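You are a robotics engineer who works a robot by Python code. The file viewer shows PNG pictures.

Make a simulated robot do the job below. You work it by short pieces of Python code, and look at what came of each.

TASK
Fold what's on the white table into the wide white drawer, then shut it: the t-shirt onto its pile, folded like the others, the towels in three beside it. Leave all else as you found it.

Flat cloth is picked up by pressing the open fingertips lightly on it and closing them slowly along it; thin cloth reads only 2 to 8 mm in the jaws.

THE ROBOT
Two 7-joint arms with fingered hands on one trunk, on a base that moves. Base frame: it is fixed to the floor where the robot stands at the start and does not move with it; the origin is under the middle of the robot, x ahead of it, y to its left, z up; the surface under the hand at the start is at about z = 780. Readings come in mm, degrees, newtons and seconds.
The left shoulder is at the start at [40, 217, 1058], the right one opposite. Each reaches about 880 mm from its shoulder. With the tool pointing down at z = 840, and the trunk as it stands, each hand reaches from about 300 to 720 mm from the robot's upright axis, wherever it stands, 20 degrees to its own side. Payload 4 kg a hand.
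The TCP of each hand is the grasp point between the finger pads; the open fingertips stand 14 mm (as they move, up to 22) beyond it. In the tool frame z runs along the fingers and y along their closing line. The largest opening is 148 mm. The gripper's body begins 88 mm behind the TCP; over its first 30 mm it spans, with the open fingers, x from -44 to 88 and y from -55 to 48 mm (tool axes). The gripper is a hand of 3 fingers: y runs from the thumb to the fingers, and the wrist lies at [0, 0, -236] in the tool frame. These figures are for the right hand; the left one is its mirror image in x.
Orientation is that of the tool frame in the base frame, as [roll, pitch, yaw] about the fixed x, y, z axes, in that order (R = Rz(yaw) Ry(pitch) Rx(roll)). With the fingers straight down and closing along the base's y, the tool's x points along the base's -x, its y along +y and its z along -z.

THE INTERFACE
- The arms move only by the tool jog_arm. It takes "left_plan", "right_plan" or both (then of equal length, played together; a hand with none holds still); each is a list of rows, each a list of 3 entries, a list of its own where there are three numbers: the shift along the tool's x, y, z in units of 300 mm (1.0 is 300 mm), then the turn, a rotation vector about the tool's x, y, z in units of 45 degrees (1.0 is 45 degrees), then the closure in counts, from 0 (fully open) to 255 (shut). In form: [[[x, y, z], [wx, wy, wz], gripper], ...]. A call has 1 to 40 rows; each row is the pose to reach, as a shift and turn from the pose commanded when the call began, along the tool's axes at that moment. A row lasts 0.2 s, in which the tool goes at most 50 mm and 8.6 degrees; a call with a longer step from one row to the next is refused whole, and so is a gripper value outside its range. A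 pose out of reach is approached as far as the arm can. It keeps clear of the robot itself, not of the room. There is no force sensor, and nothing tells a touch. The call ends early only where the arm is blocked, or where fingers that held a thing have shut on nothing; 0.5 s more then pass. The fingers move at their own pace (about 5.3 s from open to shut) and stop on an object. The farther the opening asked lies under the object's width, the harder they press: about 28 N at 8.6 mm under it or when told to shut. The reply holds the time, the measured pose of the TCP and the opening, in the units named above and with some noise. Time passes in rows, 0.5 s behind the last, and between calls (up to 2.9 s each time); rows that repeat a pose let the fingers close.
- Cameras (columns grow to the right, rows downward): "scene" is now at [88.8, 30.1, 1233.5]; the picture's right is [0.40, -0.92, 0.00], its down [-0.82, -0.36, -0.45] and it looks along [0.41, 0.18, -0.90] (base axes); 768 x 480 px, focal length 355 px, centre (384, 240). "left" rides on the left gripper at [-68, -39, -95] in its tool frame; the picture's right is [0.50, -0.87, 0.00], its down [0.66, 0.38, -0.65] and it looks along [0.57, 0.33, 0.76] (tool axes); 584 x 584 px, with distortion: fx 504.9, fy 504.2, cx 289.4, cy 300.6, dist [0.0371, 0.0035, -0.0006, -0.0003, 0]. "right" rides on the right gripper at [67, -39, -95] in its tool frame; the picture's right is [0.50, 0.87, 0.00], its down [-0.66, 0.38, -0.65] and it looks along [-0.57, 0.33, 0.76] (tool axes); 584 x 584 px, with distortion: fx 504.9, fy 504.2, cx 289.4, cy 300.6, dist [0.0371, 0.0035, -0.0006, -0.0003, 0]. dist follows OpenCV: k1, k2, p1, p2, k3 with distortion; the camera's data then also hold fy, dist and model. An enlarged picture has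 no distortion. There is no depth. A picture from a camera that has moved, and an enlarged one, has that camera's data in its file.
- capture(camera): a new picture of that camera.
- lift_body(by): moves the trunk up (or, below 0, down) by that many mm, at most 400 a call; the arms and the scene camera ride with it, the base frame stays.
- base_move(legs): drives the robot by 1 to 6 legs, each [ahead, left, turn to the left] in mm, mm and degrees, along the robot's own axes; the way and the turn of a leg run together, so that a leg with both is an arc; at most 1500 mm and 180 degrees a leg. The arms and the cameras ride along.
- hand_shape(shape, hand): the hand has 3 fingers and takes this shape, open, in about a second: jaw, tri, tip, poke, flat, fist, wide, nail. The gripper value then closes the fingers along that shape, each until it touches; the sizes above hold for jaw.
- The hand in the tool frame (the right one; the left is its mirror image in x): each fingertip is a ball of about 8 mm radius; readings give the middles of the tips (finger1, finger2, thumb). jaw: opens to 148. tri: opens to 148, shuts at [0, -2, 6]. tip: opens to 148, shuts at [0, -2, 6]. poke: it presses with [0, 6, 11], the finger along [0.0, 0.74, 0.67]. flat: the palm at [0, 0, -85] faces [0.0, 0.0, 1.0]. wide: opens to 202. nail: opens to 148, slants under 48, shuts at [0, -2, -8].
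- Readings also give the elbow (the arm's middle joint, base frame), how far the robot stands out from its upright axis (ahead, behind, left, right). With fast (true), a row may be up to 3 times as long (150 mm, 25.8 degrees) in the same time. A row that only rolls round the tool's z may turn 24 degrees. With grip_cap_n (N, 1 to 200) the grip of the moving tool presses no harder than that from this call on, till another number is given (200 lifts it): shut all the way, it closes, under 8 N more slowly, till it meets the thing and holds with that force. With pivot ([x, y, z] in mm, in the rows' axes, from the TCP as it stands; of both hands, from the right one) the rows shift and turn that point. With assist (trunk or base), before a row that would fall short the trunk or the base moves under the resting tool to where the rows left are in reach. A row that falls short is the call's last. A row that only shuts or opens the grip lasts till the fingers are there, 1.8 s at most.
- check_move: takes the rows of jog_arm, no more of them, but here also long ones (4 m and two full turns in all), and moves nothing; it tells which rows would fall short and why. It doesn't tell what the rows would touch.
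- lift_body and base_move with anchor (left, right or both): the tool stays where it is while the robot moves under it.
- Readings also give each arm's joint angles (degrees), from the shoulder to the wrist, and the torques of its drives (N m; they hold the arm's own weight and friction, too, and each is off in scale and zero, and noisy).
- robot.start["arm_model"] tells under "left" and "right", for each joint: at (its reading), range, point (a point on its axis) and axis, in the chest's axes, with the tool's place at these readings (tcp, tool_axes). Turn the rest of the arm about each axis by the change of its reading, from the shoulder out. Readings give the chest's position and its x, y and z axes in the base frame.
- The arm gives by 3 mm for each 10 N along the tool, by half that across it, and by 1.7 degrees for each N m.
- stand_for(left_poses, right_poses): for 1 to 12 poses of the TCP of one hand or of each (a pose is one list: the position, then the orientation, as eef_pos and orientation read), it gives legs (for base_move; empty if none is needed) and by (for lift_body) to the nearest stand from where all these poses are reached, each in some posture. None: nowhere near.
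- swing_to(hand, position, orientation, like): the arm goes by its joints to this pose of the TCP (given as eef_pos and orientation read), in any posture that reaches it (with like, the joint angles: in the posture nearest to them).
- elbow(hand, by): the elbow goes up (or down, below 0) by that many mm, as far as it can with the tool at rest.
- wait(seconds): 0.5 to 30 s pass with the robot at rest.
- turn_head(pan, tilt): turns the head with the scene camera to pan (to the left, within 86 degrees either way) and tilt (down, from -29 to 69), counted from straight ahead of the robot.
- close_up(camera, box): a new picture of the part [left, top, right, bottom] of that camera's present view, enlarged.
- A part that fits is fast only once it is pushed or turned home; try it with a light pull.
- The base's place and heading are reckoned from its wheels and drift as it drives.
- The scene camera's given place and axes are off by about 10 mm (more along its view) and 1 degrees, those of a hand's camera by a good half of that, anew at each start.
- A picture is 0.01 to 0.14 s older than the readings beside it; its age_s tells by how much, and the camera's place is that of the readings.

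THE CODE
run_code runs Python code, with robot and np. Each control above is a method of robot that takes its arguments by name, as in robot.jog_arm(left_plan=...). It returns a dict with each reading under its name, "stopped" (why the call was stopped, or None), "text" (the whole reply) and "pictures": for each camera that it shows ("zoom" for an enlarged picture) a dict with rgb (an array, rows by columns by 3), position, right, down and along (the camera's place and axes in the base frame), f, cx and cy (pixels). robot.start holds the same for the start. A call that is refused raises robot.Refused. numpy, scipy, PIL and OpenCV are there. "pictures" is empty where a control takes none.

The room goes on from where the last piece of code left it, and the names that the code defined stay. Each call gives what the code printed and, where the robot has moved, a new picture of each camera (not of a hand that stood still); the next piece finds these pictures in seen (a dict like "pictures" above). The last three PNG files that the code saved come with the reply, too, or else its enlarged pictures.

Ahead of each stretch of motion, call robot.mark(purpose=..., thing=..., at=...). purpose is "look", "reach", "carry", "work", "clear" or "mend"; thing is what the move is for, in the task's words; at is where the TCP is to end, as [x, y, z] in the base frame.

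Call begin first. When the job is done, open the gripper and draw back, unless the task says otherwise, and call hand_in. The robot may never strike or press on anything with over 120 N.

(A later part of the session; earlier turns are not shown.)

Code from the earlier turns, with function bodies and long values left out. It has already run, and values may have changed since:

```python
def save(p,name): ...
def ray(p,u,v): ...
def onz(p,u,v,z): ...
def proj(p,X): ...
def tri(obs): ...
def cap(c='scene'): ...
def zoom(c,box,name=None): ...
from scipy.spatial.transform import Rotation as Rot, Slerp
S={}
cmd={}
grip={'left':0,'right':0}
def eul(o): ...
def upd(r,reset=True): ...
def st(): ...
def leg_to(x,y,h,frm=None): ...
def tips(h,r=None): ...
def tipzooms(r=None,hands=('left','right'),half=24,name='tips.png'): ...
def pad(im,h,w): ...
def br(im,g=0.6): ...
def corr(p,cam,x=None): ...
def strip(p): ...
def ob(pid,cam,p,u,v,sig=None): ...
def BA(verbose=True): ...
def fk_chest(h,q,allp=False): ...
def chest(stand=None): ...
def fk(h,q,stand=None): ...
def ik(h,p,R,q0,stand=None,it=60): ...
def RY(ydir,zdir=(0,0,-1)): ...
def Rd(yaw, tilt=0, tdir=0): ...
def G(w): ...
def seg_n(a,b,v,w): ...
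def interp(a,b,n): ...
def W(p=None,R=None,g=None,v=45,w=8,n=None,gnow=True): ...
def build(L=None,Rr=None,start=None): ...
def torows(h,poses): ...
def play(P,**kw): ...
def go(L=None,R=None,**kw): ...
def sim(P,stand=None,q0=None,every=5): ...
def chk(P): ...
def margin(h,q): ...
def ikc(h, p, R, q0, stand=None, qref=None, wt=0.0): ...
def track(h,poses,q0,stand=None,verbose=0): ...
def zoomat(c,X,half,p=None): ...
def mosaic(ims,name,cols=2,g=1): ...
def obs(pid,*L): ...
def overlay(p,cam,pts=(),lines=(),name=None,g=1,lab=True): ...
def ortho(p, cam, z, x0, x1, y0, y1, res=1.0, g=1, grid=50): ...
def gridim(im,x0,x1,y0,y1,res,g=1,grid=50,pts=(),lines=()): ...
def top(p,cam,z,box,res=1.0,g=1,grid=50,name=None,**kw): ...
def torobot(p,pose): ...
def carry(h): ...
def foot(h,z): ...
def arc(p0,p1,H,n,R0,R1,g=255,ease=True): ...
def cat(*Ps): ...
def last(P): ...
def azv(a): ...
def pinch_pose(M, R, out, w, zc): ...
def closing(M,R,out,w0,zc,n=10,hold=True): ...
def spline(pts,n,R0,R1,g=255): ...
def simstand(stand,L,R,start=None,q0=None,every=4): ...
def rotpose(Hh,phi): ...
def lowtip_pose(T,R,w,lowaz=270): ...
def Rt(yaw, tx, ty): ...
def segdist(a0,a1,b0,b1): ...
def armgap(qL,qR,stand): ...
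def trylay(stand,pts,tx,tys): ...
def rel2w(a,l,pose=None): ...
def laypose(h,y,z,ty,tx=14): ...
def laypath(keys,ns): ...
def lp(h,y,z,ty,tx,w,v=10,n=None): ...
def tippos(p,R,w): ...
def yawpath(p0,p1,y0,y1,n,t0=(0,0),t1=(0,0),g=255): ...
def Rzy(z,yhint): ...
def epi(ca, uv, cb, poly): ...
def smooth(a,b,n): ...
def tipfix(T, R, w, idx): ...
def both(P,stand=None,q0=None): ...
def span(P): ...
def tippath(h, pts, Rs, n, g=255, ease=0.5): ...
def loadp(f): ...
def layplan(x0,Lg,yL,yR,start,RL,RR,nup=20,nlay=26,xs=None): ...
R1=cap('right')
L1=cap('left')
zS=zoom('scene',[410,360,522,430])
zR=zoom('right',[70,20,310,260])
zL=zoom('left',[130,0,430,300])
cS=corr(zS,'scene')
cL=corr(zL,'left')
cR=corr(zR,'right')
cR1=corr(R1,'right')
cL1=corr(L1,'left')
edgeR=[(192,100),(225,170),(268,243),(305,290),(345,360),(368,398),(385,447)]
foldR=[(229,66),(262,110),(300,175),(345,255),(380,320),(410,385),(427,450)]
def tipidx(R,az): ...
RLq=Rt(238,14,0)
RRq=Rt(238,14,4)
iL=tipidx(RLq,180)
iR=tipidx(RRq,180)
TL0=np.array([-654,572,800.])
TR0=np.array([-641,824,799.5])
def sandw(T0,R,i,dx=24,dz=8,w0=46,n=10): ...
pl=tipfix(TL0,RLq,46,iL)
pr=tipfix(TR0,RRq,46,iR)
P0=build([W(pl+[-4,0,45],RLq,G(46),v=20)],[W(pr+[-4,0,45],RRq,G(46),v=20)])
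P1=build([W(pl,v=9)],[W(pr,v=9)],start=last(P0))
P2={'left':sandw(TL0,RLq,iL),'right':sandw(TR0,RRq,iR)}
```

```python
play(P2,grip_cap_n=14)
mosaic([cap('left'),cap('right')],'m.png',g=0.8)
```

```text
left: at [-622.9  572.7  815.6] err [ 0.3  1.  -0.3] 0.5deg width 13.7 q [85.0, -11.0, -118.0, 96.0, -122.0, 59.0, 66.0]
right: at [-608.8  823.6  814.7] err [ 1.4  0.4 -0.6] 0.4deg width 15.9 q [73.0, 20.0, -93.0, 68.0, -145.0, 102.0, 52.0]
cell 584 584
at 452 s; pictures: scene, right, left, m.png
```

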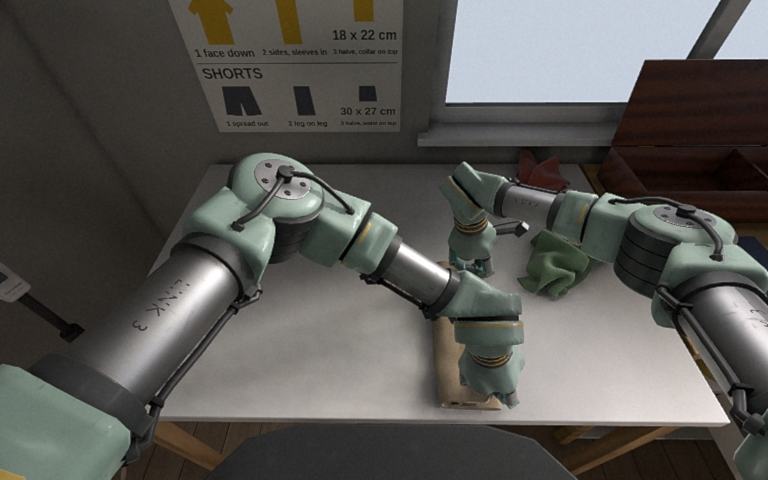

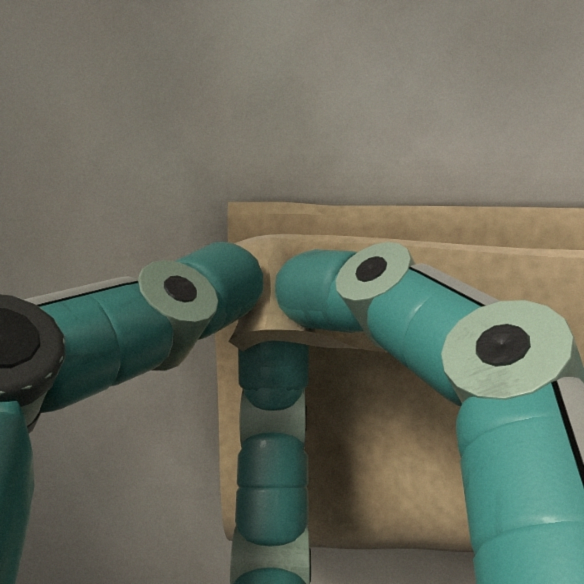

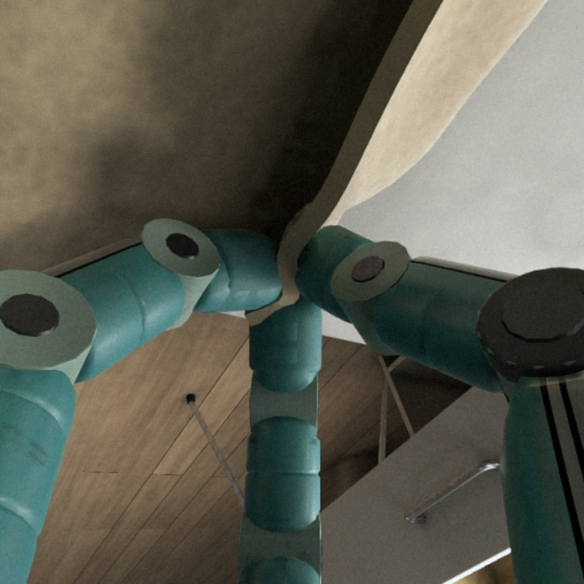

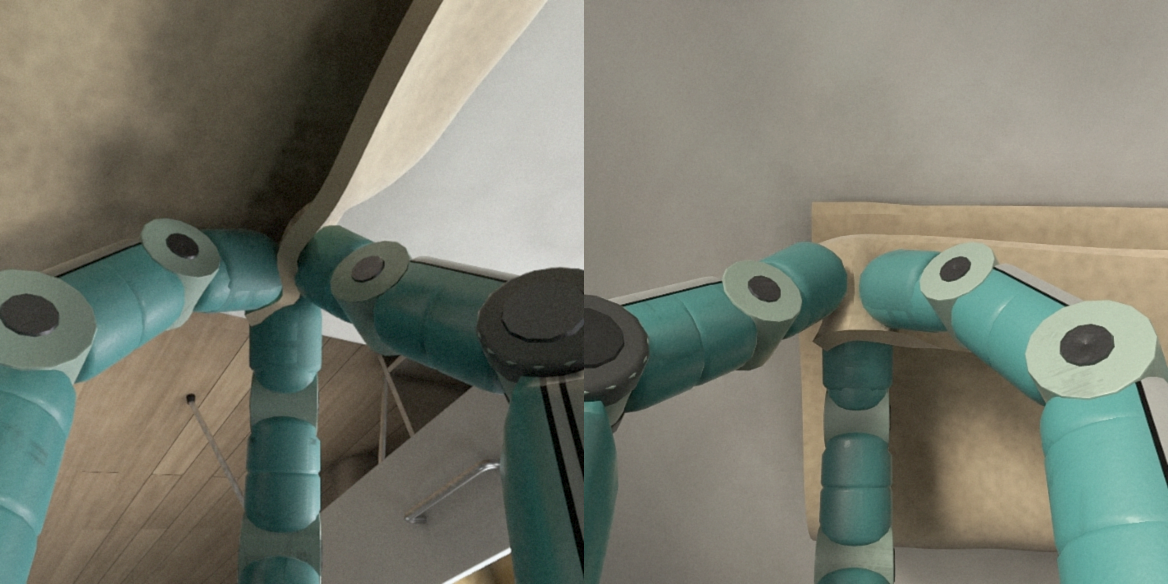

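```python
upd(dict(S))
F={'left':tippath('left',[(-650,570,850),(-700,568,886),(-765,567,895)],[(1,Rt(238,8,0))],12),
   'right':tippath('right',[(-638,823,850),(-690,824,888),(-755,824,897)],[(1,Rt(238,0,5))],12)}
print(span(F));r=chk(F)
if 'every row' in r['text']:
    robot.mark(purpose='mend',thing='beige towel',at=[-755,824,900]);play(F)
    sc=cap('scene');R1=cap('right');L1=cap('left')
    mosaic([top(sc,'scene',788,(-800,-550,500,900),0.6,grid=25),top(R1,'right',788,(-800,-550,500,900),0.6,grid=25,g=0.8),top(L1,'left',788,(-800,-550,500,900),0.6,grid=25,g=0.7)],'m.png',cols=3)
    zS=zoom('scene',[380,340,508,420]);save(zS,'a.png')
```

```text
[252, 252, 253, 253, 254, 255, 256, 257, 257, 257, 257, 257]
every row is in reach
left fingertips at the last pose, as now bent (base frame): [[-773.0, 568.0, 897.0], [-760.0, 560.0, 899.0], [-759.0, 577.0, 898.0]]
right fingertips at the last pose, as now bent (base frame): [[-751.0, 814.0, 899.0], [-765.0, 823.0, 900.0], [-750.0, 832.0, 900.0]]
left: at [-765.7  567.3  900.9] err [ 0.1  0.3 -0. ] 0.1deg width 13.7 q [99.0, 7.0, -118.0, 122.0, -118.0, 65.0, 66.0]
right: at [-756.6  822.8  902.9] err [-1.6 -0.7 -0.1] 0.4deg width 15.5 q [78.0, 12.0, -85.0, 71.0, -139.0, 104.0, 58.0]
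cell 417 667
at 455 s; pictures: scene, right, left, m.png, a.png
```

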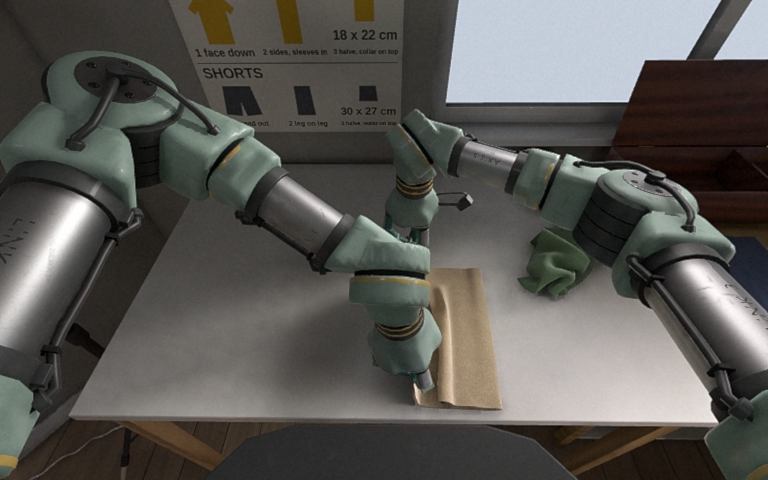

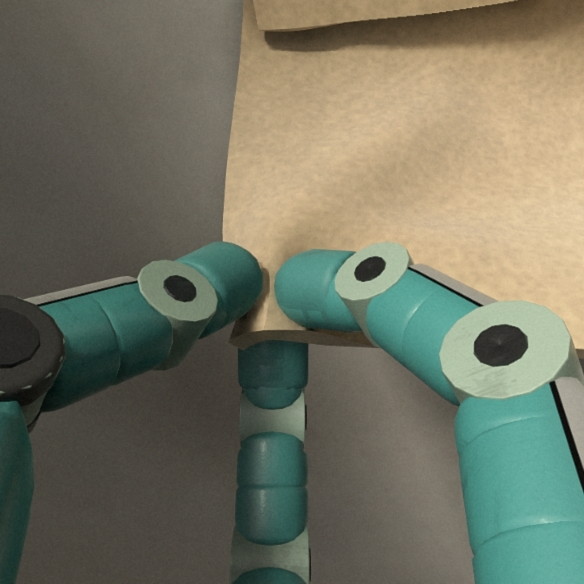

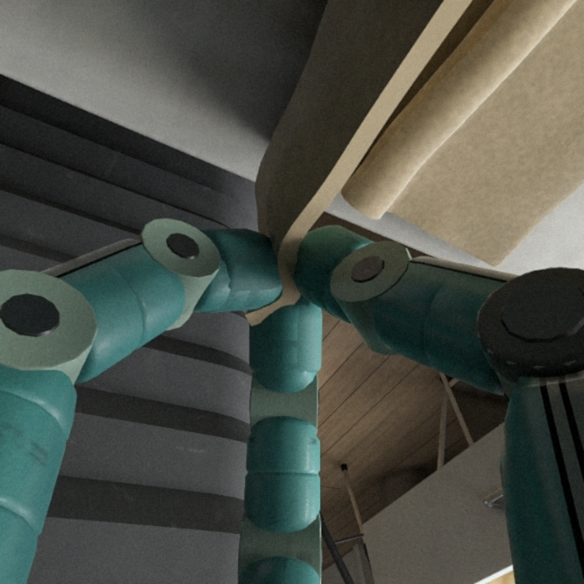

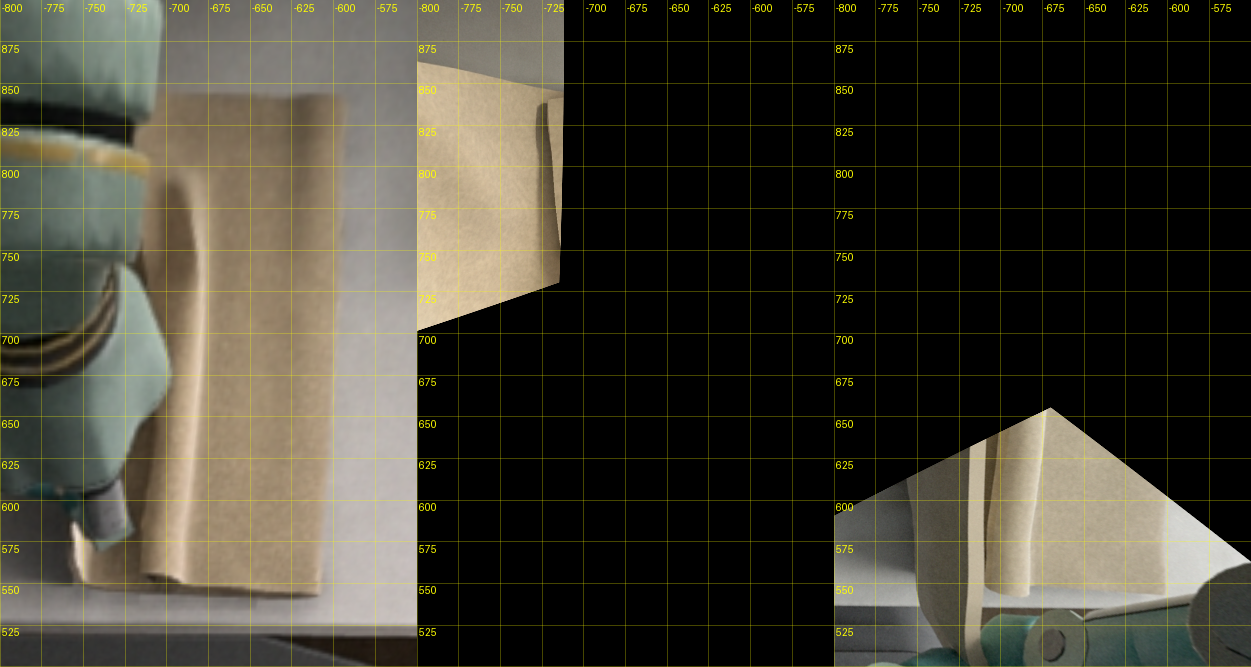

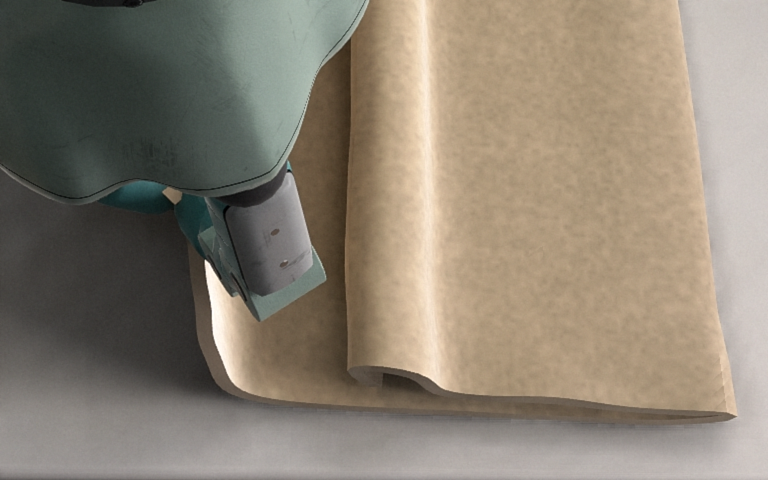

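```python
upd(dict(S))
RLe=Rt(238,0,0);RRe=Rt(238,-12,4)
F={'left':tippath('left',[(-725,566,896),(-682,565,880),(-648,564,846),(-631,564,808)],[(1,RLe)],13),
   'right':tippath('right',[(-714,824,898),(-670,823,882),(-635,822,848),(-618,821,808)],[(1,RRe)],13)}
def wipe(pose,az,dist=34,w1=40,n=9,dz=0,pre=2):
    # open while the trailing fingertip strokes toward azimuth az
    p,R,g=pose;i=tipidx(R,az+180);T=tippos(p,R,4)[i];out=[]
    for k in range(1,n+1):
        t=k/n;w=4+(w1-4)*t;s=max(0,(k-pre)/(n-pre))
        out.append((tipfix(T+azv(az)*dist*s+[0,0,dz*s],R,4+(w1-4)*max(0,(k-1.5)/(n-1.5)),i),R,G(w1)))
    return out
Wp={h:wipe(F[h][-1],0,dist=30) for h in F}
Up=build([W(Wp['left'][-1][0]+[8,0,40],v=14),W([-700,560,900],Rt(238,10,10),v=35)],[W(Wp['right'][-1][0]+[8,0,40],v=14),W([-520,790,950],Rt(260,-15,6),v=35)],start=last(Wp))
r=chk(cat(F,Wp,Up))
if 'every row' in r['text']:
    robot.mark(purpose='work',thing='beige towel',at=[-618,821,814]);play(F)
    robot.mark(purpose='clear',thing='beige towel',at=[-520,790,950]);play(cat(Wp,Up),grip_cap_n=200)
    sc=cap('scene');R1=cap('right');L1=cap('left')
    mosaic([top(sc,'scene',795,(-800,-550,500,900),0.6,grid=25),top(R1,'right',795,(-800,-550,500,900),0.6,grid=25,g=0.8),top(L1,'left',795,(-800,-550,500,900),0.6,grid=25,g=0.7)],'m.png',cols=3)
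```

```text
every row is in reach
left fingertips at the last pose, as now bent (base frame): [[-707.0, 561.0, 896.0], [-694.0, 553.0, 897.0], [-693.0, 570.0, 899.0]]
right fingertips at the last pose, as now bent (base frame): [[-513.0, 784.0, 945.0], [-528.0, 786.0, 949.0], [-518.0, 802.0, 947.0]]
left: at [-631.2  564.   814.4] err [-0.2  0.   0.4] 0.2deg width 13.7 q [85.0, -18.0, -118.0, 87.0, -115.0, 74.0, 55.0]
right: at [-615.3  820.4  813.9] err [ 1.5 -0.2  0. ] 0.2deg width 15.5 q [65.0, 31.0, -76.0, 72.0, -129.0, 87.0, 44.0]
left: at [-700.2  559.4  900.9] err [-0.2 -0.6  0.9] 0.3deg width 41.1 q [89.0, -1.0, -108.0, 120.0, -140.0, 87.0, 69.0]
right: at [-518.6  789.3  950.2] err [ 1.4 -0.7  0.2] 0.1deg width 39.2 q [76.0, 50.0, -76.0, 88.0, -119.0, 95.0, 17.0]
cell 417 667
at 463 s; pictures: scene, right, left, m.png
```

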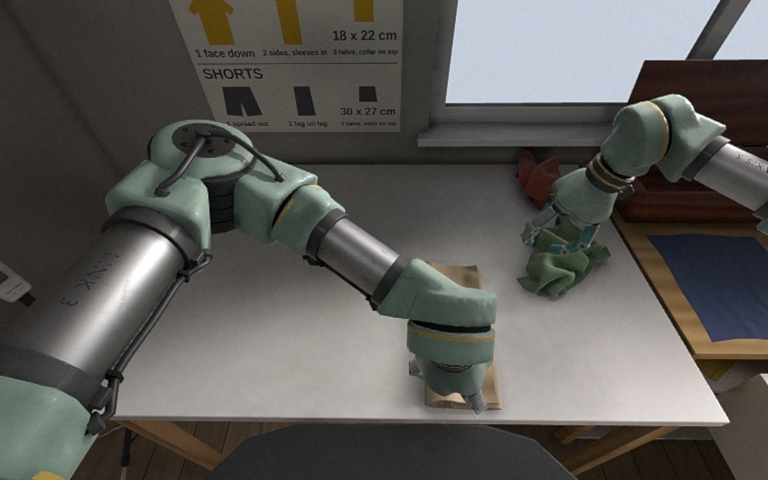

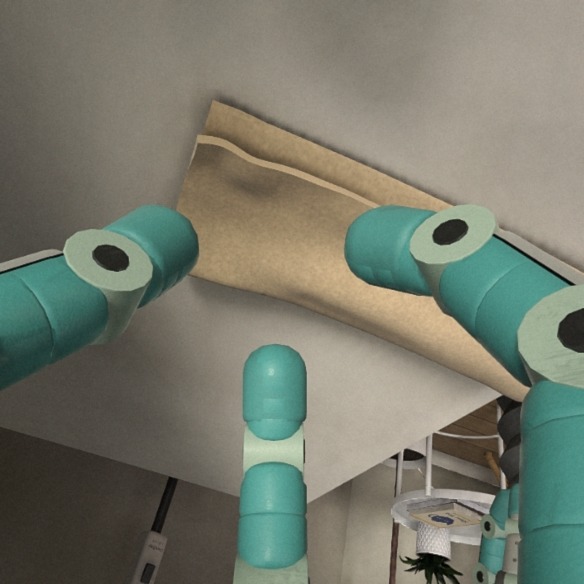

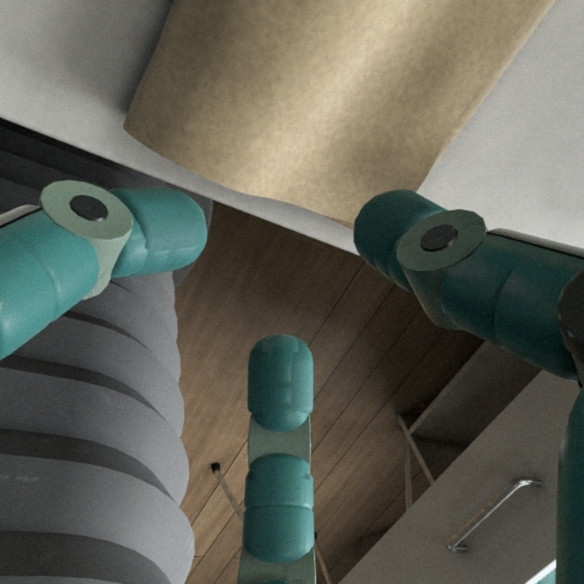

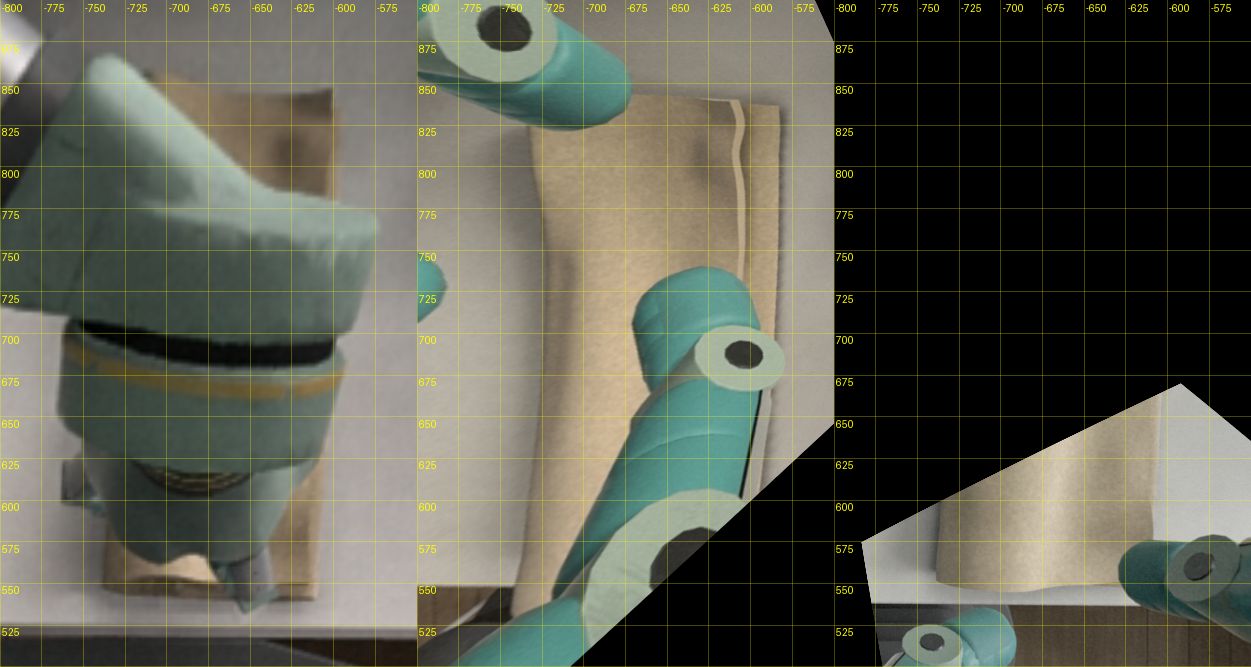

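```python
upd(dict(S))
c0=np.array([-668,650.]);Rp=Rd(240)
robot.mark(purpose='work',thing='beige towel',at=[-668,592,800])
go([W([*c0,835],Rp,G(62),v=25),W([*c0,800],v=8)],[W([-470,700,1010],Rt(270,-5,0),v=25),W()])
```

```text
left: at [-667.9  650.7  803. ] err [0.1 0.7 3. ] 0.2deg width 62.5 q [79.0, -10.0, -112.0, 77.0, -120.0, 81.0, 37.0]
right: at [-470.5  700.1 1010. ] err [-0.5  0.1  0. ] 0.3deg width 39.2 q [89.0, 60.0, -83.0, 104.0, -123.0, 112.0, 8.0]
at 466 s; pictures: scene, right, left
```

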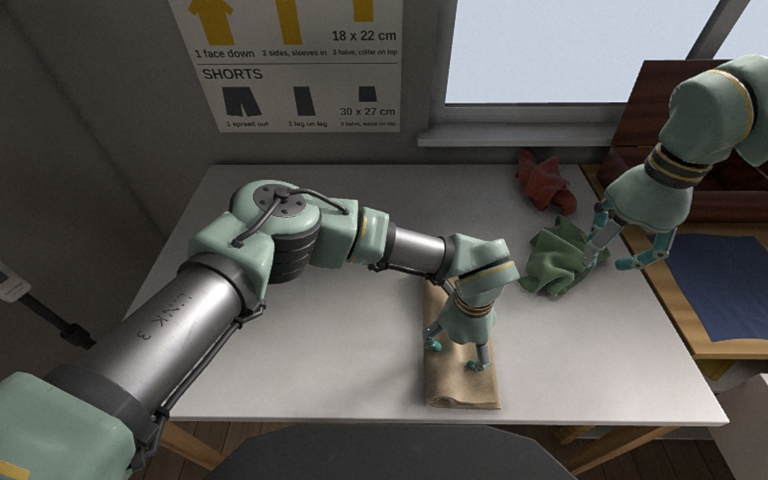

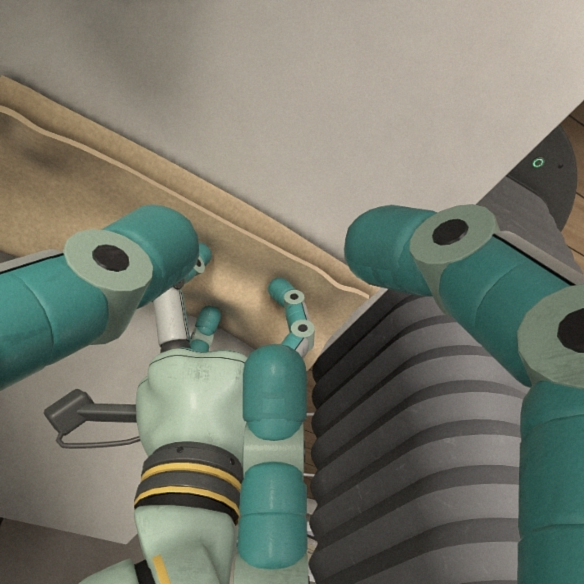

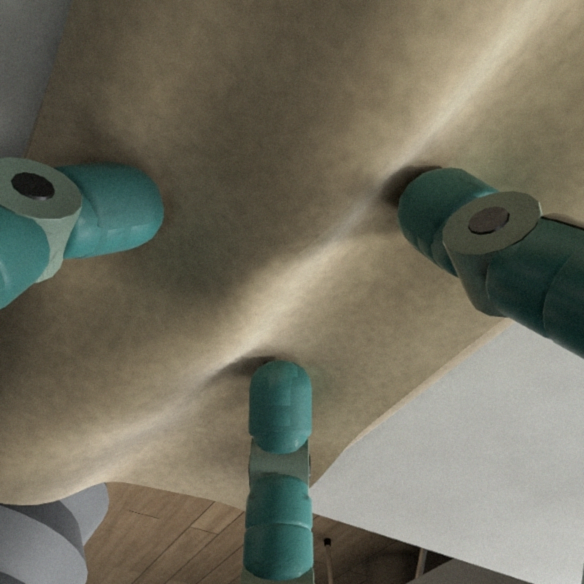

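```python
go([W([-668,592,801],Rd(243),v=9),W([-668,596,850],v=18),W([-700,610,930],Rd(225),v=30)])
sc=cap('scene');top(sc,'scene',790,(-850,-500,440,860),0.6,name='top.png')
```

```text
left: at [-700.2  609.5  930. ] err [-0.2 -0.5  0. ] 0.2deg width 62.9 q [95.0, -3.0, -106.0, 101.0, -114.0, 88.0, 32.0]
at 469 s; pictures: scene, left, top.png
```

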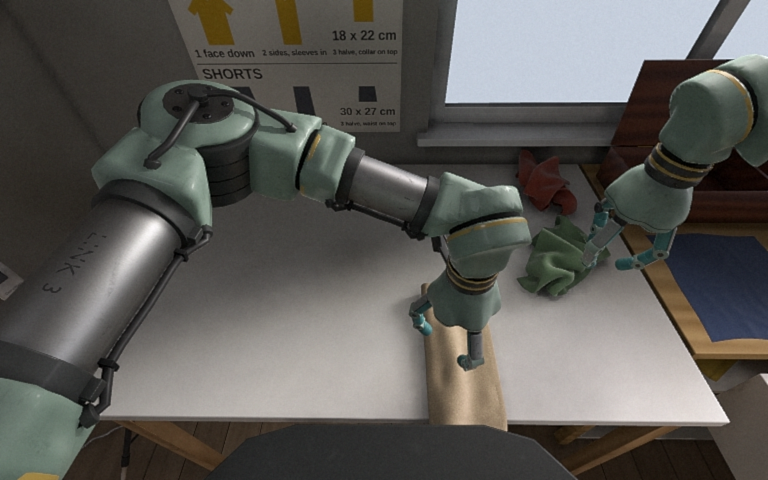

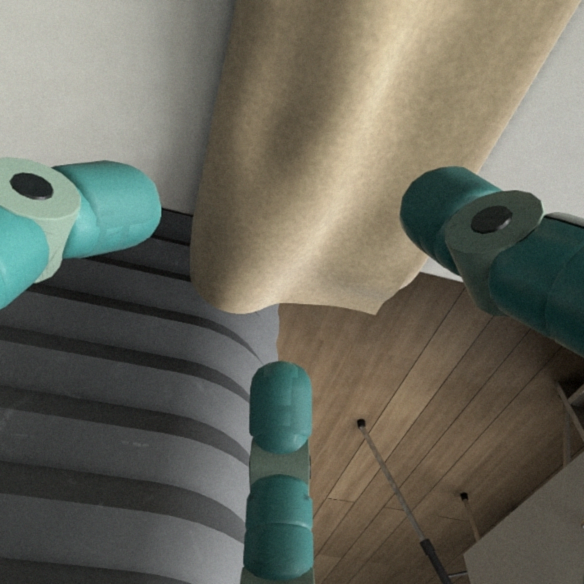

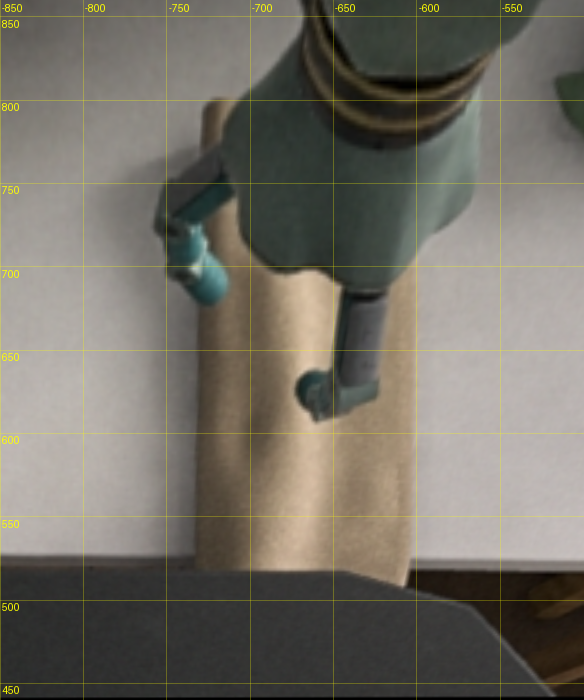

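```python
L1=cap('left');cl=corr(L1,'left')
for uv in [(225,312),(290,303),(376,313)]: print(onz(cl,*uv,790))
print('table edge',onz(cl,170,208,780),onz(cl,450,280,780))
def rel_pose(h,stand):
    # where the hand will be after the base and trunk have gone to stand
    x,y,hd=S['robot x, y, heading'];Rz=Rot.from_euler('z',stand[2]-hd,degrees=True);p,R=cmd[h]
    q=Rz.apply(p-[x,y,0])+[stand[0],stand[1],stand[3]-S['chest position'][2]];return (q,Rz*R,grip[h])
for stand in [(-799,-40,90,1223),(-700,-40,90,1223),(-750,20,90,1223),(-750,-20,90,1100)]:
  for yaw in [210,330]:
    for tilt in [35,48]:
      R=Rd(yaw,tilt,90);g=np.array([-668,512,790.]);s=rel_pose('left',stand)
      path=interp(s,(g+[0,-60,20],R,0),10)+interp((g+[0,-60,20],R,0),(g,R,0),3)+interp((g,R,0),(g+[0,60,310],R,0),6)
      w,m,Q=track('left',path,S['left_joint angles'],stand);print(stand,yaw,tilt,w,m,np.round(Q[12]).astype(int),np.round(Q[-1]).astype(int))
```

```text
[-702.3  474.   790. ]
[-665.2  492.3  790. ]
[-611.3  499.1  790. ]
table edge [-745.4  532.6  780. ] [-573.5  528.9  780. ]
(-799, -40, 90, 1223) 210 35 0 7 [  78  -15 -125   69 -150   72   29] [ 107   -9 -102   70 -131   90   -3]
(-799, -40, 90, 1223) 210 48 3 0 [  79  -20 -136   72 -164   78   46] [ 112  -10 -113   82 -138   82   18]
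(-799, -40, 90, 1223) 330 35 0 6 [  77  -14 -123   69 -153   74  147] [ 107   -9 -103   70 -130   90  117]
(-799, -40, 90, 1223) 330 48 3 0 [  78  -20 -136   72 -164   78  165] [ 111  -10 -112   82 -139   84  137]
(-700, -40, 90, 1223) 210 35 0 3 [  84   -2 -131   87 -156   70   39] [ 113    5 -110   88 -125   81    4]
(-700, -40, 90, 1223) 210 48 20 0 [  88  -14 -147   90 -164   74   65] [ 117    3 -120   99 -139   77   26]
(-700, -40, 90, 1223) 330 35 0 0 [  80    0 -125   87 -160   75  153] [ 113    5 -110   88 -125   81  124]
(-700, -40, 90, 1223) 330 48 46 0 [  85   -9 -142   90 -164   79  172] [ 115    5 -116   99 -142   81  142]
(-750, 20, 90, 1223) 210 35 0 3 [  83  -11 -131   91 -158   79   45] [ 114    0 -107   94 -129   89   12]
(-750, 20, 90, 1223) 210 48 38 0 [  87  -23 -147   92 -164   83   66] [ 120   -4 -117  103 -139   84   32]
(-750, 20, 90, 1223) 330 35 0 0 [  79   -7 -125   91 -163   84  157] [ 113    0 -106   94 -130   90  131]
(-750, 20, 90, 1223) 330 48 39 0 [  83  -18 -142   93 -164   89  172] [ 116   -2 -112  103 -144   91  147]
(-750, -20, 90, 1100) 210 35 0 15 [  97   -6 -122   96 -145   80   34] [ 121   -1 -100   76 -120   95  -11]
(-750, -20, 90, 1100) 210 48 0 4 [ 100  -13 -132  101 -159   85   50] [ 125   -1 -107   89 -129   87    8]
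(-750, -20, 90, 1100) 330 35 0 11 [  94   -4 -118   96 -150   85  149] [ 121   -1 -100   76 -120   95  109]
(-750, -20, 90, 1100) 330 48 0 0 [  96  -10 -127  101 -164   91  163] [ 125   -1 -107   89 -129   88  127]
at 469 s; pictures: none, as the robot has not moved
```

```python
for stand in [(-850,80,50,1223),(-800,20,60,1223),(-900,100,45,1223),(-800,40,55,1120)]:
  for yaw in [210,90]:
    for tilt in [45]:
      R=Rd(yaw,tilt,90);g=np.array([-668,512,790.]);s=rel_pose('right',stand)
      path=interp(s,(g+[0,-60,20],R,0),10)+interp((g+[0,-60,20],R,0),(g,R,0),3)+interp((g,R,0),(g+[0,60,310],Rd(yaw,25,90),0),6)
      w,m,Q=track('right',path,S['right_joint angles'],stand);print(stand,yaw,tilt,w,m,np.round(Q[12]).astype(int),np.round(Q[-1]).astype(int))
print('drawer')
for h,stand in [('right',(-420,235,25,1050)),('right',(-420,235,40,1050)),('left',(-420,235,0,1050)),('left',(-420,235,15,1050))]:
    yaw=120
    path=interp((np.array([200,445,1000.]),Rd(yaw,25,0),0),(np.array([300,445,870.]),Rd(yaw,25,0),0),4)+interp((np.array([300,445,870.]),Rd(yaw,25,0),0),(np.array([60,445,612.]),Rd(yaw,15,0),0),6)
    w,m,Q=track(h,path,[100,20,-100,90,-110,90,0],stand);print(h,stand,w,m,np.round(Q[3]).astype(int),np.round(Q[-1]).astype(int),fk(h,Q[-1],stand)[2][3].round())
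```

```text
(-850, 80, 50, 1223) 210 45 106 0 [  89  -14 -146  105 -164   65  172] [ 110   -4  -99   88 -111   78   92]
(-850, 80, 50, 1223) 90 45 150 0 [  25    8  -62  109 -164   82  172] [  80   -9  -61   88 -164  129  172]
(-800, 20, 60, 1223) 210 45 81 0 [  88  -14 -145   95 -164   62  172] [ 108   -5  -99   78 -114   81   92]
(-800, 20, 60, 1223) 90 45 176 0 [  25    5  -58  106 -164   83  172] [  82   -9  -60   79 -164  126  172]
(-900, 100, 45, 1223) 210 45 114 0 [  89  -10 -146  106 -164   61  172] [ 110   -2 -100   88 -108   74   87]
(-900, 100, 45, 1223) 90 45 114 0 [  27    9  -61  106 -164   77  172] [  80   -7  -60   88 -164  127  172]
(-800, 40, 55, 1120) 210 45 47 0 [ 102  -16 -137  108 -164   62  172] [ 119   -9  -94   70 -103   88   81]
(-800, 40, 55, 1120) 90 45 158 0 [  41    6  -68  118 -164  101  172] [  95  -16  -56   70 -164  133  172]
drawer
right (-420, 235, 25, 1050) 0 25 [  95    3  -99   37 -129   92   95] [  78    6 -113   81 -139   82  147] [ 34. 196. 962.]
right (-420, 235, 40, 1050) 0 17 [ 101   30 -107   67 -129   94  111] [  76   25 -109   96 -147   88  155] [ 86. 207. 957.]
left (-420, 235, 0, 1050) 0 18 [ 100   25 -105   63 -114   76  -41] [  80   40 -118  108 -146   67    5] [-90. 666. 986.]
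left (-420, 235, 15, 1050) 0 19 [  95   -4 -101   28 -107   77  -64] [  79   22 -115   94 -137   66   -6] [-136.  648.  976.]
at 469 s; pictures: none, as the robot has not moved
```

```python
for stand in [(-750,-20,90,1030),(-700,20,90,1030),(-620,-20,90,1030),(-550,-40,90,1030),(-620,20,100,1030)]:
  for yaw in [210]:
    for tilt in [35,45]:
      R=Rd(yaw,tilt,90);g=np.array([-668,512,790.]);s=rel_pose('left',stand);s=(s[0]+[0,0,150],s[1],0)
      path=interp(s,(g+[0,-50,20],R,0),10)+interp((g+[0,-50,20],R,0),(g,R,0),3)+interp((g,R,0),(g+[0,60,310],Rd(yaw,25,90),0),6)
      w,m,Q=track('left',path,S['left_joint angles'],stand);print(stand,yaw,tilt,w,m,np.round(Q[9]).astype(int),np.round(Q[12]).astype(int),np.round(Q[-1]).astype(int))
```

```text
(-750, -20, 90, 1030) 210 35 0 15 [ 108   -4 -114  109 -140   89   34] [ 104   -4 -116   99 -139   83   28] [ 125   -8  -98   49 -111  109  -39]
(-750, -20, 90, 1030) 210 45 0 13 [ 112  -10 -121  113 -149   91   47] [ 108   -8 -124  104 -149   84   42] [ 125   -8  -99   49 -110  108  -38]
(-700, 20, 90, 1030) 210 35 0 21 [ 112    0 -117  123 -143   89   44] [ 109    1 -120  114 -143   83   39] [ 133    3 -105   72  -99  100  -26]
(-700, 20, 90, 1030) 210 45 0 10 [ 116   -8 -124  128 -153   94   57] [ 112   -5 -128  119 -154   87   52] [ 133    3 -105   72  -99   99  -26]
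(-620, -20, 90, 1030) 210 35 0 17 [ 113   14 -122  127 -146   84   38] [ 109   14 -124  116 -145   78   32] [ 132   11 -109   71  -98   97  -34]
(-620, -20, 90, 1030) 210 45 0 3 [ 115    7 -131  132 -161   89   52] [ 111    9 -132  122 -160   82   47] [ 133   11 -111   71  -96   96  -34]
(-550, -40, 90, 1030) 210 35 0 14 [ 111   28 -122  128 -150   83   28] [ 107   27 -122  117 -148   76   23] [ 131   19 -111   71 -100   97  -41]
(-550, -40, 90, 1030) 210 45 7 0 [ 117   19 -138  134 -164   82   50] [ 110   22 -133  123 -164   78   40] [ 132   18 -112   71  -98   96  -41]
(-620, 20, 100, 1030) 210 35 0 17 [ 113    3 -119  127 -145   82   39] [ 109    4 -121  116 -144   76   34] [ 132    3 -105   72  -95   95  -33]
(-620, 20, 100, 1030) 210 45 0 4 [ 116   -3 -127  132 -160   88   53] [ 112   -1 -129  122 -160   81   48] [ 133    3 -106   72  -94   94  -33]
at 469 s; pictures: none, as the robot has not moved
```

```python
robot.mark(purpose='reach',thing='beige towel',at=[-668,510,790])
upd(robot.base_move(legs=[leg_to(-700,5,90)]));upd(robot.lift_body(by=-170));print(S['robot x, y, heading'],S['chest position'])
RC=Rd(210,38,90);iC=tipidx(RC,270)
Tl=np.array([-668,455,762.]);pre=tipfix(Tl,RC,70,iC);print(tippos(pre,RC,70))
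bx,by,bh=S['robot x, y, heading']
P=build([W(pre,RC,G(70),v=25,w=6)],[W([bx+330,by+380,1010],Rd(270),v=25)]);both(P);r=chk(P)
if 'every row' in r['text']: play(P)
sc=cap('scene');L1=cap('left');zS=zoomat('scene',[-668,520,790],45);mosaic([zS,L1],'m.png',g=0.8)
```

```text
[-700.3, 0.9, 89.7] [-699.1, 7.4, 1052.7]
[[-668.   455.   762. ]
 [-705.7  506.4  802.2]
 [-630.3  506.4  802.2]]
left err 0 margin 14 [108, -1, -124, 117, -150, 86, 46] | right err 0 margin 29 [125, 62, -97, 115, -114, 133, 6] | gap 257
every row is in reach
left fingertips at the last pose, as now bent (base frame): [[-702.0, 505.0, 800.0], [-668.0, 458.0, 763.0], [-634.0, 505.0, 800.0]]
right fingertips at the last pose, as now bent (base frame): [[-346.0, 367.0, 1003.0], [-395.0, 367.0, 1003.0], [-371.0, 409.0, 1003.0]]
left: at [-667.4  485.5  793. ] err [ 0.6 -0.1 -0.5] 0.2deg width 69.9 q [107.0, -1.0, -122.0, 118.0, -150.0, 88.0, 44.0]
right: at [-370.3  381.1 1008.5] err [-0.   0.2 -1.5] 0.4deg width 39.2 q [116.0, 63.0, -85.0, 115.0, -121.0, 142.0, 1.0]
cell 768 584
at 477 s; pictures: scene, right, left, m.png
```

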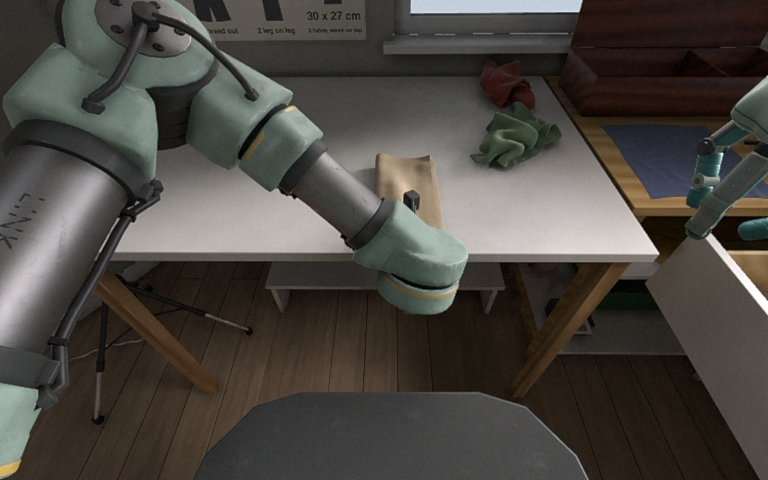

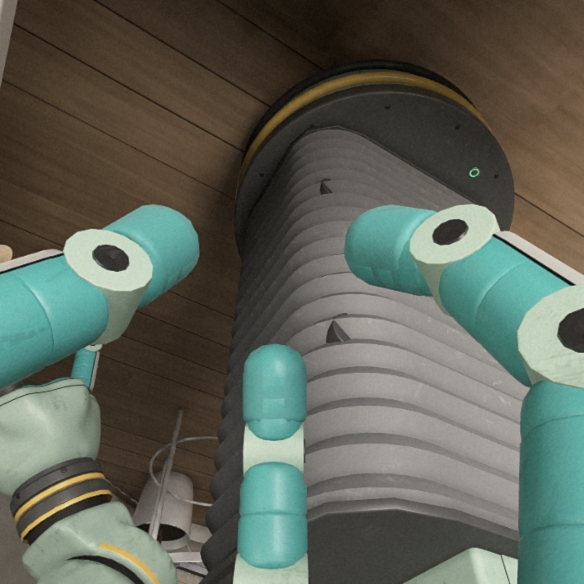

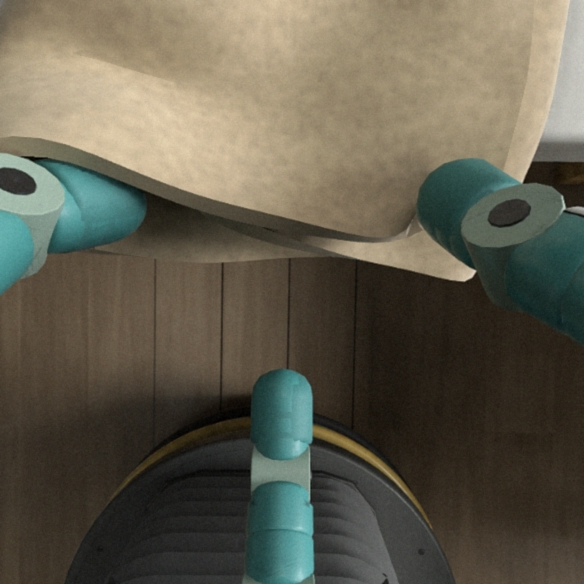

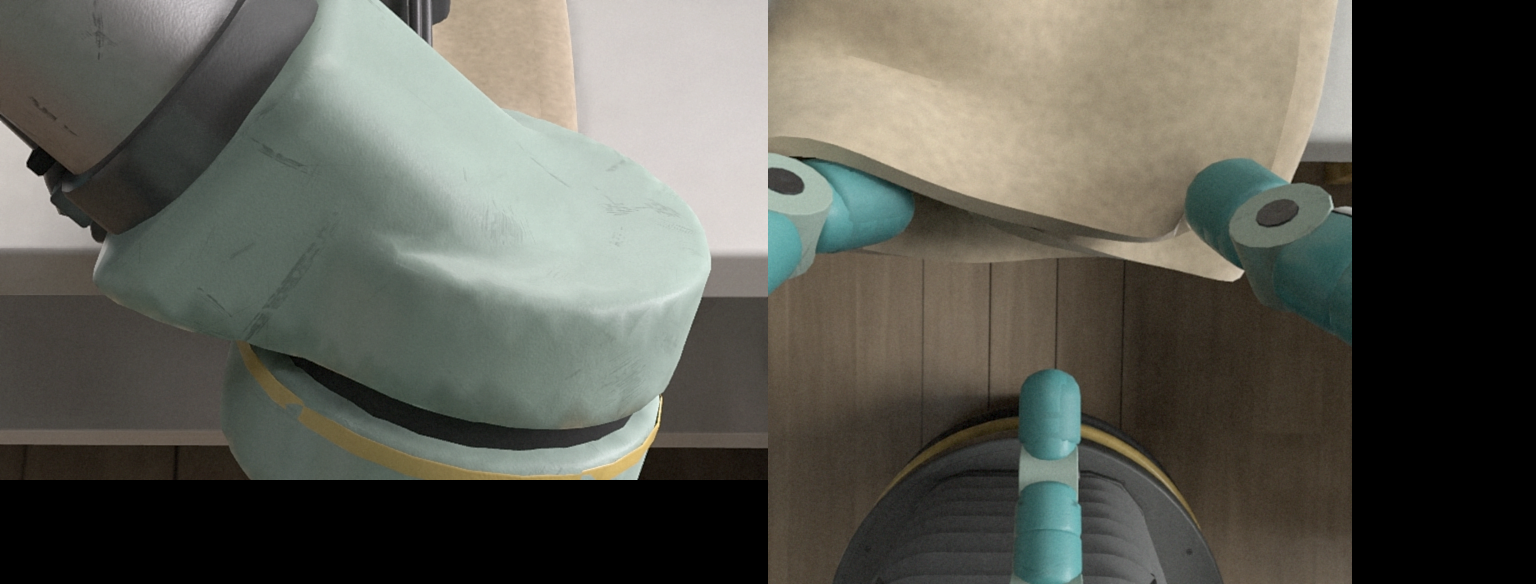

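```python
robot.mark(purpose='mend',thing='beige towel',at=[-668,470,822])
p0=cmd['left'][0]
go([W(p0+[0,-34,2],v=9),W(p0+[0,-28,26],v=12)])
L1=cap('left');top(L1,'left',785,(-770,-570,440,620),0.3,grid=25,name='top.png',g=0.8)
```

```text
left: at [-668.2  456.8  818.1] err [-0.2 -0.8 -1.4] 0.2deg width 69.9 q [111.0, -1.0, -120.0, 123.0, -149.0, 92.0, 46.0]
at 478 s; pictures: scene, left, top.png
```

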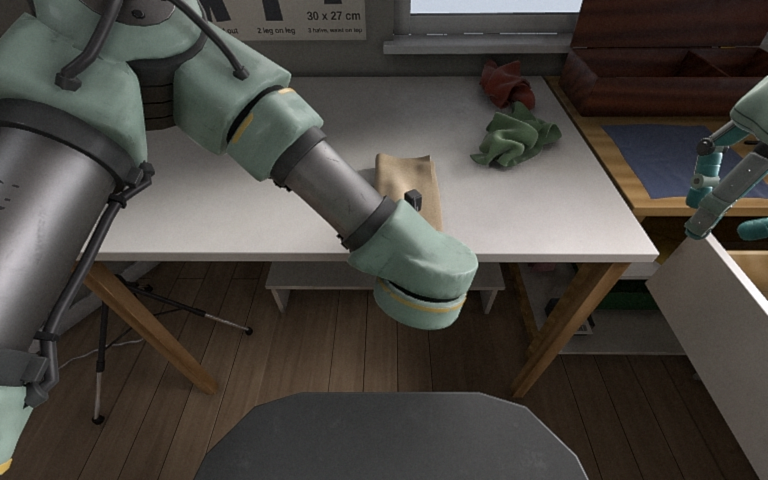

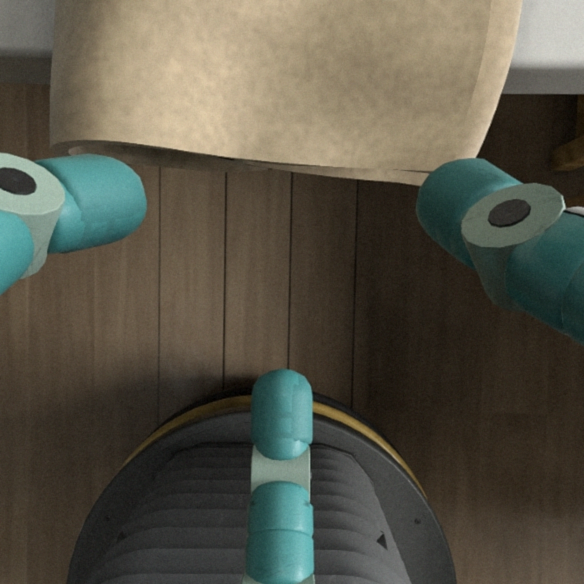

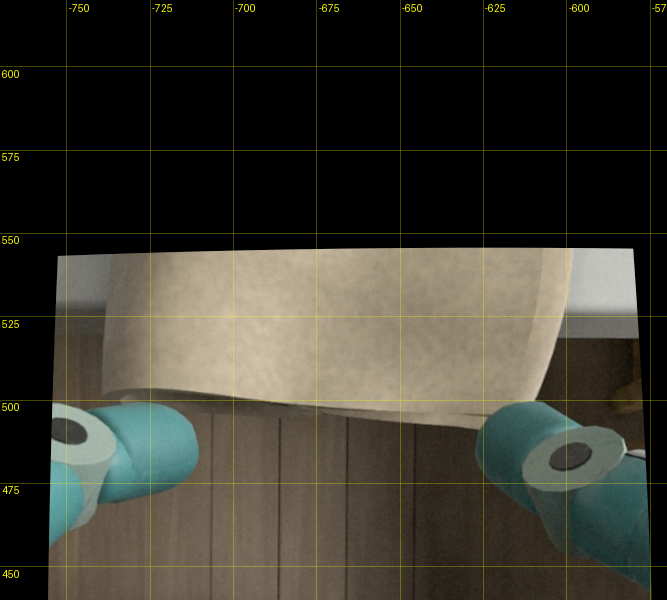

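```python
upd(dict(S))
xc=-671
lowp=[((455,782),82),((474,771),88),((490,763),88),((503,763),88),((511,765),88)]
rows=[(tipfix([xc,y,z],RC,w,iC),RC,G(88)) for (y,z),w in lowp]
rows=interp((*cmd['left'],G(88)),rows[0],3)+rows[1:]
n=16
for k in range(1,n+1):
    t=k/n;w=88*(1-t);z=765+28*min(1,max(0,(t-0.12)/0.7));y=511+10*min(1,max(0,(z-785)/8))
    rows.append((tipfix([xc,y,z],RC,max(w,10) if k>=n-1 else min(88,w+5),iC),RC,G(w)))
rows+=[rows[-1]]*3
for p,R,g in rows[::3]: print(tippos(p,R,148*(1-g/255)).round()[[iC,(iC+1)%3]].tolist())
P={'left':rows};r=chk(P)
if 'every row' in r['text']:
    robot.mark(purpose='reach',thing='beige towel',at=rows[-1][0].round().tolist());play(P,grip_cap_n=20)
```

```text
[[-669.0, 430.0, 781.0], [-715.0, 492.0, 829.0]]
[[-671.0, 474.0, 771.0], [-717.0, 536.0, 820.0]]
[[-671.0, 511.0, 765.0], [-717.0, 573.0, 814.0]]
[[-671.0, 513.0, 769.0], [-709.0, 565.0, 810.0]]
[[-671.0, 513.0, 777.0], [-702.0, 556.0, 810.0]]
[[-671.0, 513.0, 784.0], [-695.0, 546.0, 810.0]]
[[-671.0, 519.0, 792.0], [-688.0, 543.0, 810.0]]
[[-671.0, 523.0, 794.0], [-681.0, 536.0, 805.0]]
[[-671.0, 525.0, 796.0], [-678.0, 535.0, 804.0]]
every row is in reach
left fingertips at the last pose, as now bent (base frame): [[-708.0, 549.0, 815.0], [-671.0, 499.0, 775.0], [-634.0, 549.0, 815.0]]
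left: at [-671.2  528.7  806.9] err [-0.2  0.8  0.9] 0.2deg width 6.3 q [108.0, 2.0, -122.0, 111.0, -147.0, 83.0, 37.0]
at 485 s; pictures: scene, left
```

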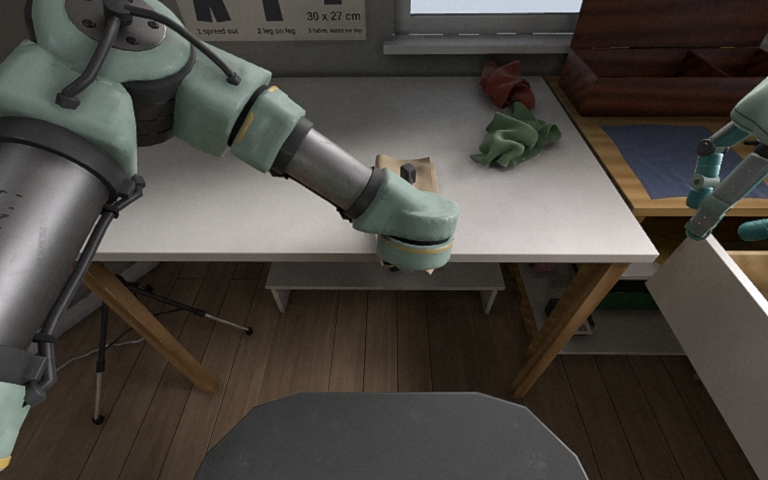

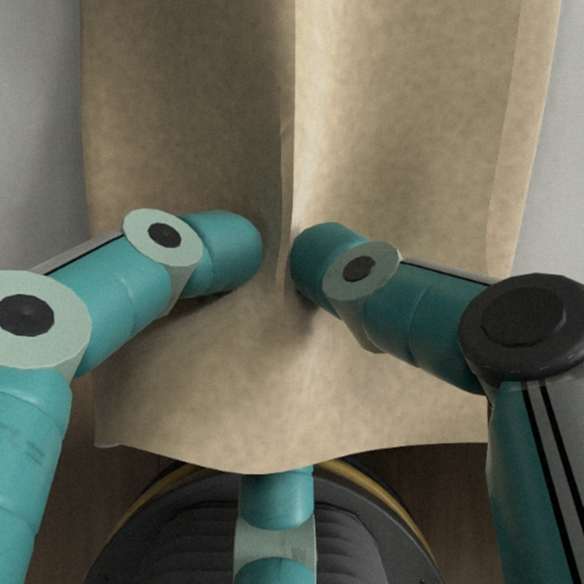

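```python
upd(dict(S))
P={'left':tippath('left',[(-671,548,880),(-680,570,1000),(-700,545,1095)],[(1,Rd(210,25,90))],15)};both(P);r=chk(P)
if 'every row' in r['text']:
    robot.mark(purpose='carry',thing='beige towel',at=[50,445,612]);play(P)
```

```text
left err 0 margin 20 [132, 10, -104, 84, -102, 98, -20] | 
every row is in reach
left fingertips at the last pose, as now bent (base frame): [[-712.0, 551.0, 1097.0], [-700.0, 533.0, 1088.0], [-690.0, 550.0, 1097.0]]
left: at [-699.2  541.9 1100.7] err [ 0.8 -0.6  0.3] 0.2deg width 5.9 q [134.0, 10.0, -105.0, 84.0, -100.0, 96.0, -18.0]
at 488 s; pictures: scene, left
```

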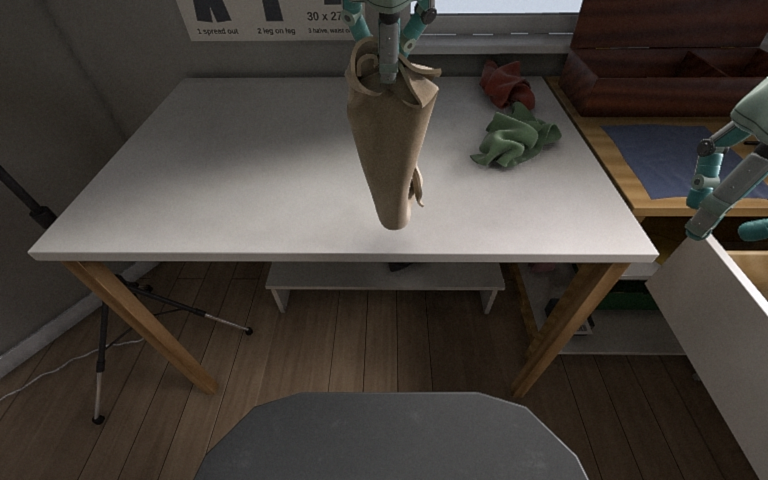

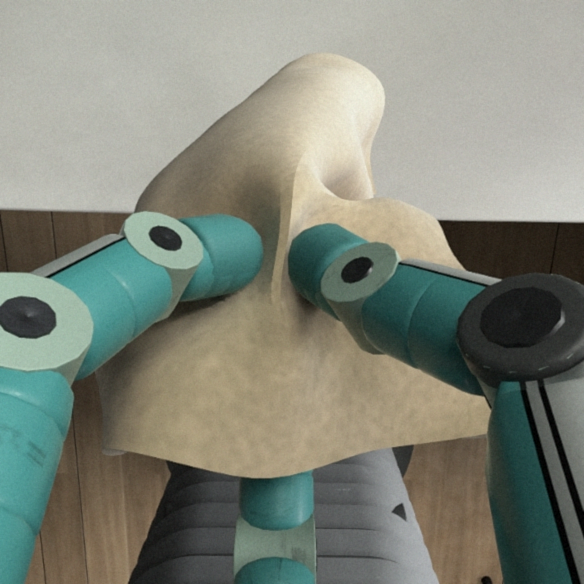

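```python
zS=zoom('scene',[290,20,500,150]);zS2=zoom('scene',[300,130,492,250]);mosaic([zS,zS2],'m.png',g=0.7)
```

```text
cell 768 480
at 491 s; pictures: m.png
```

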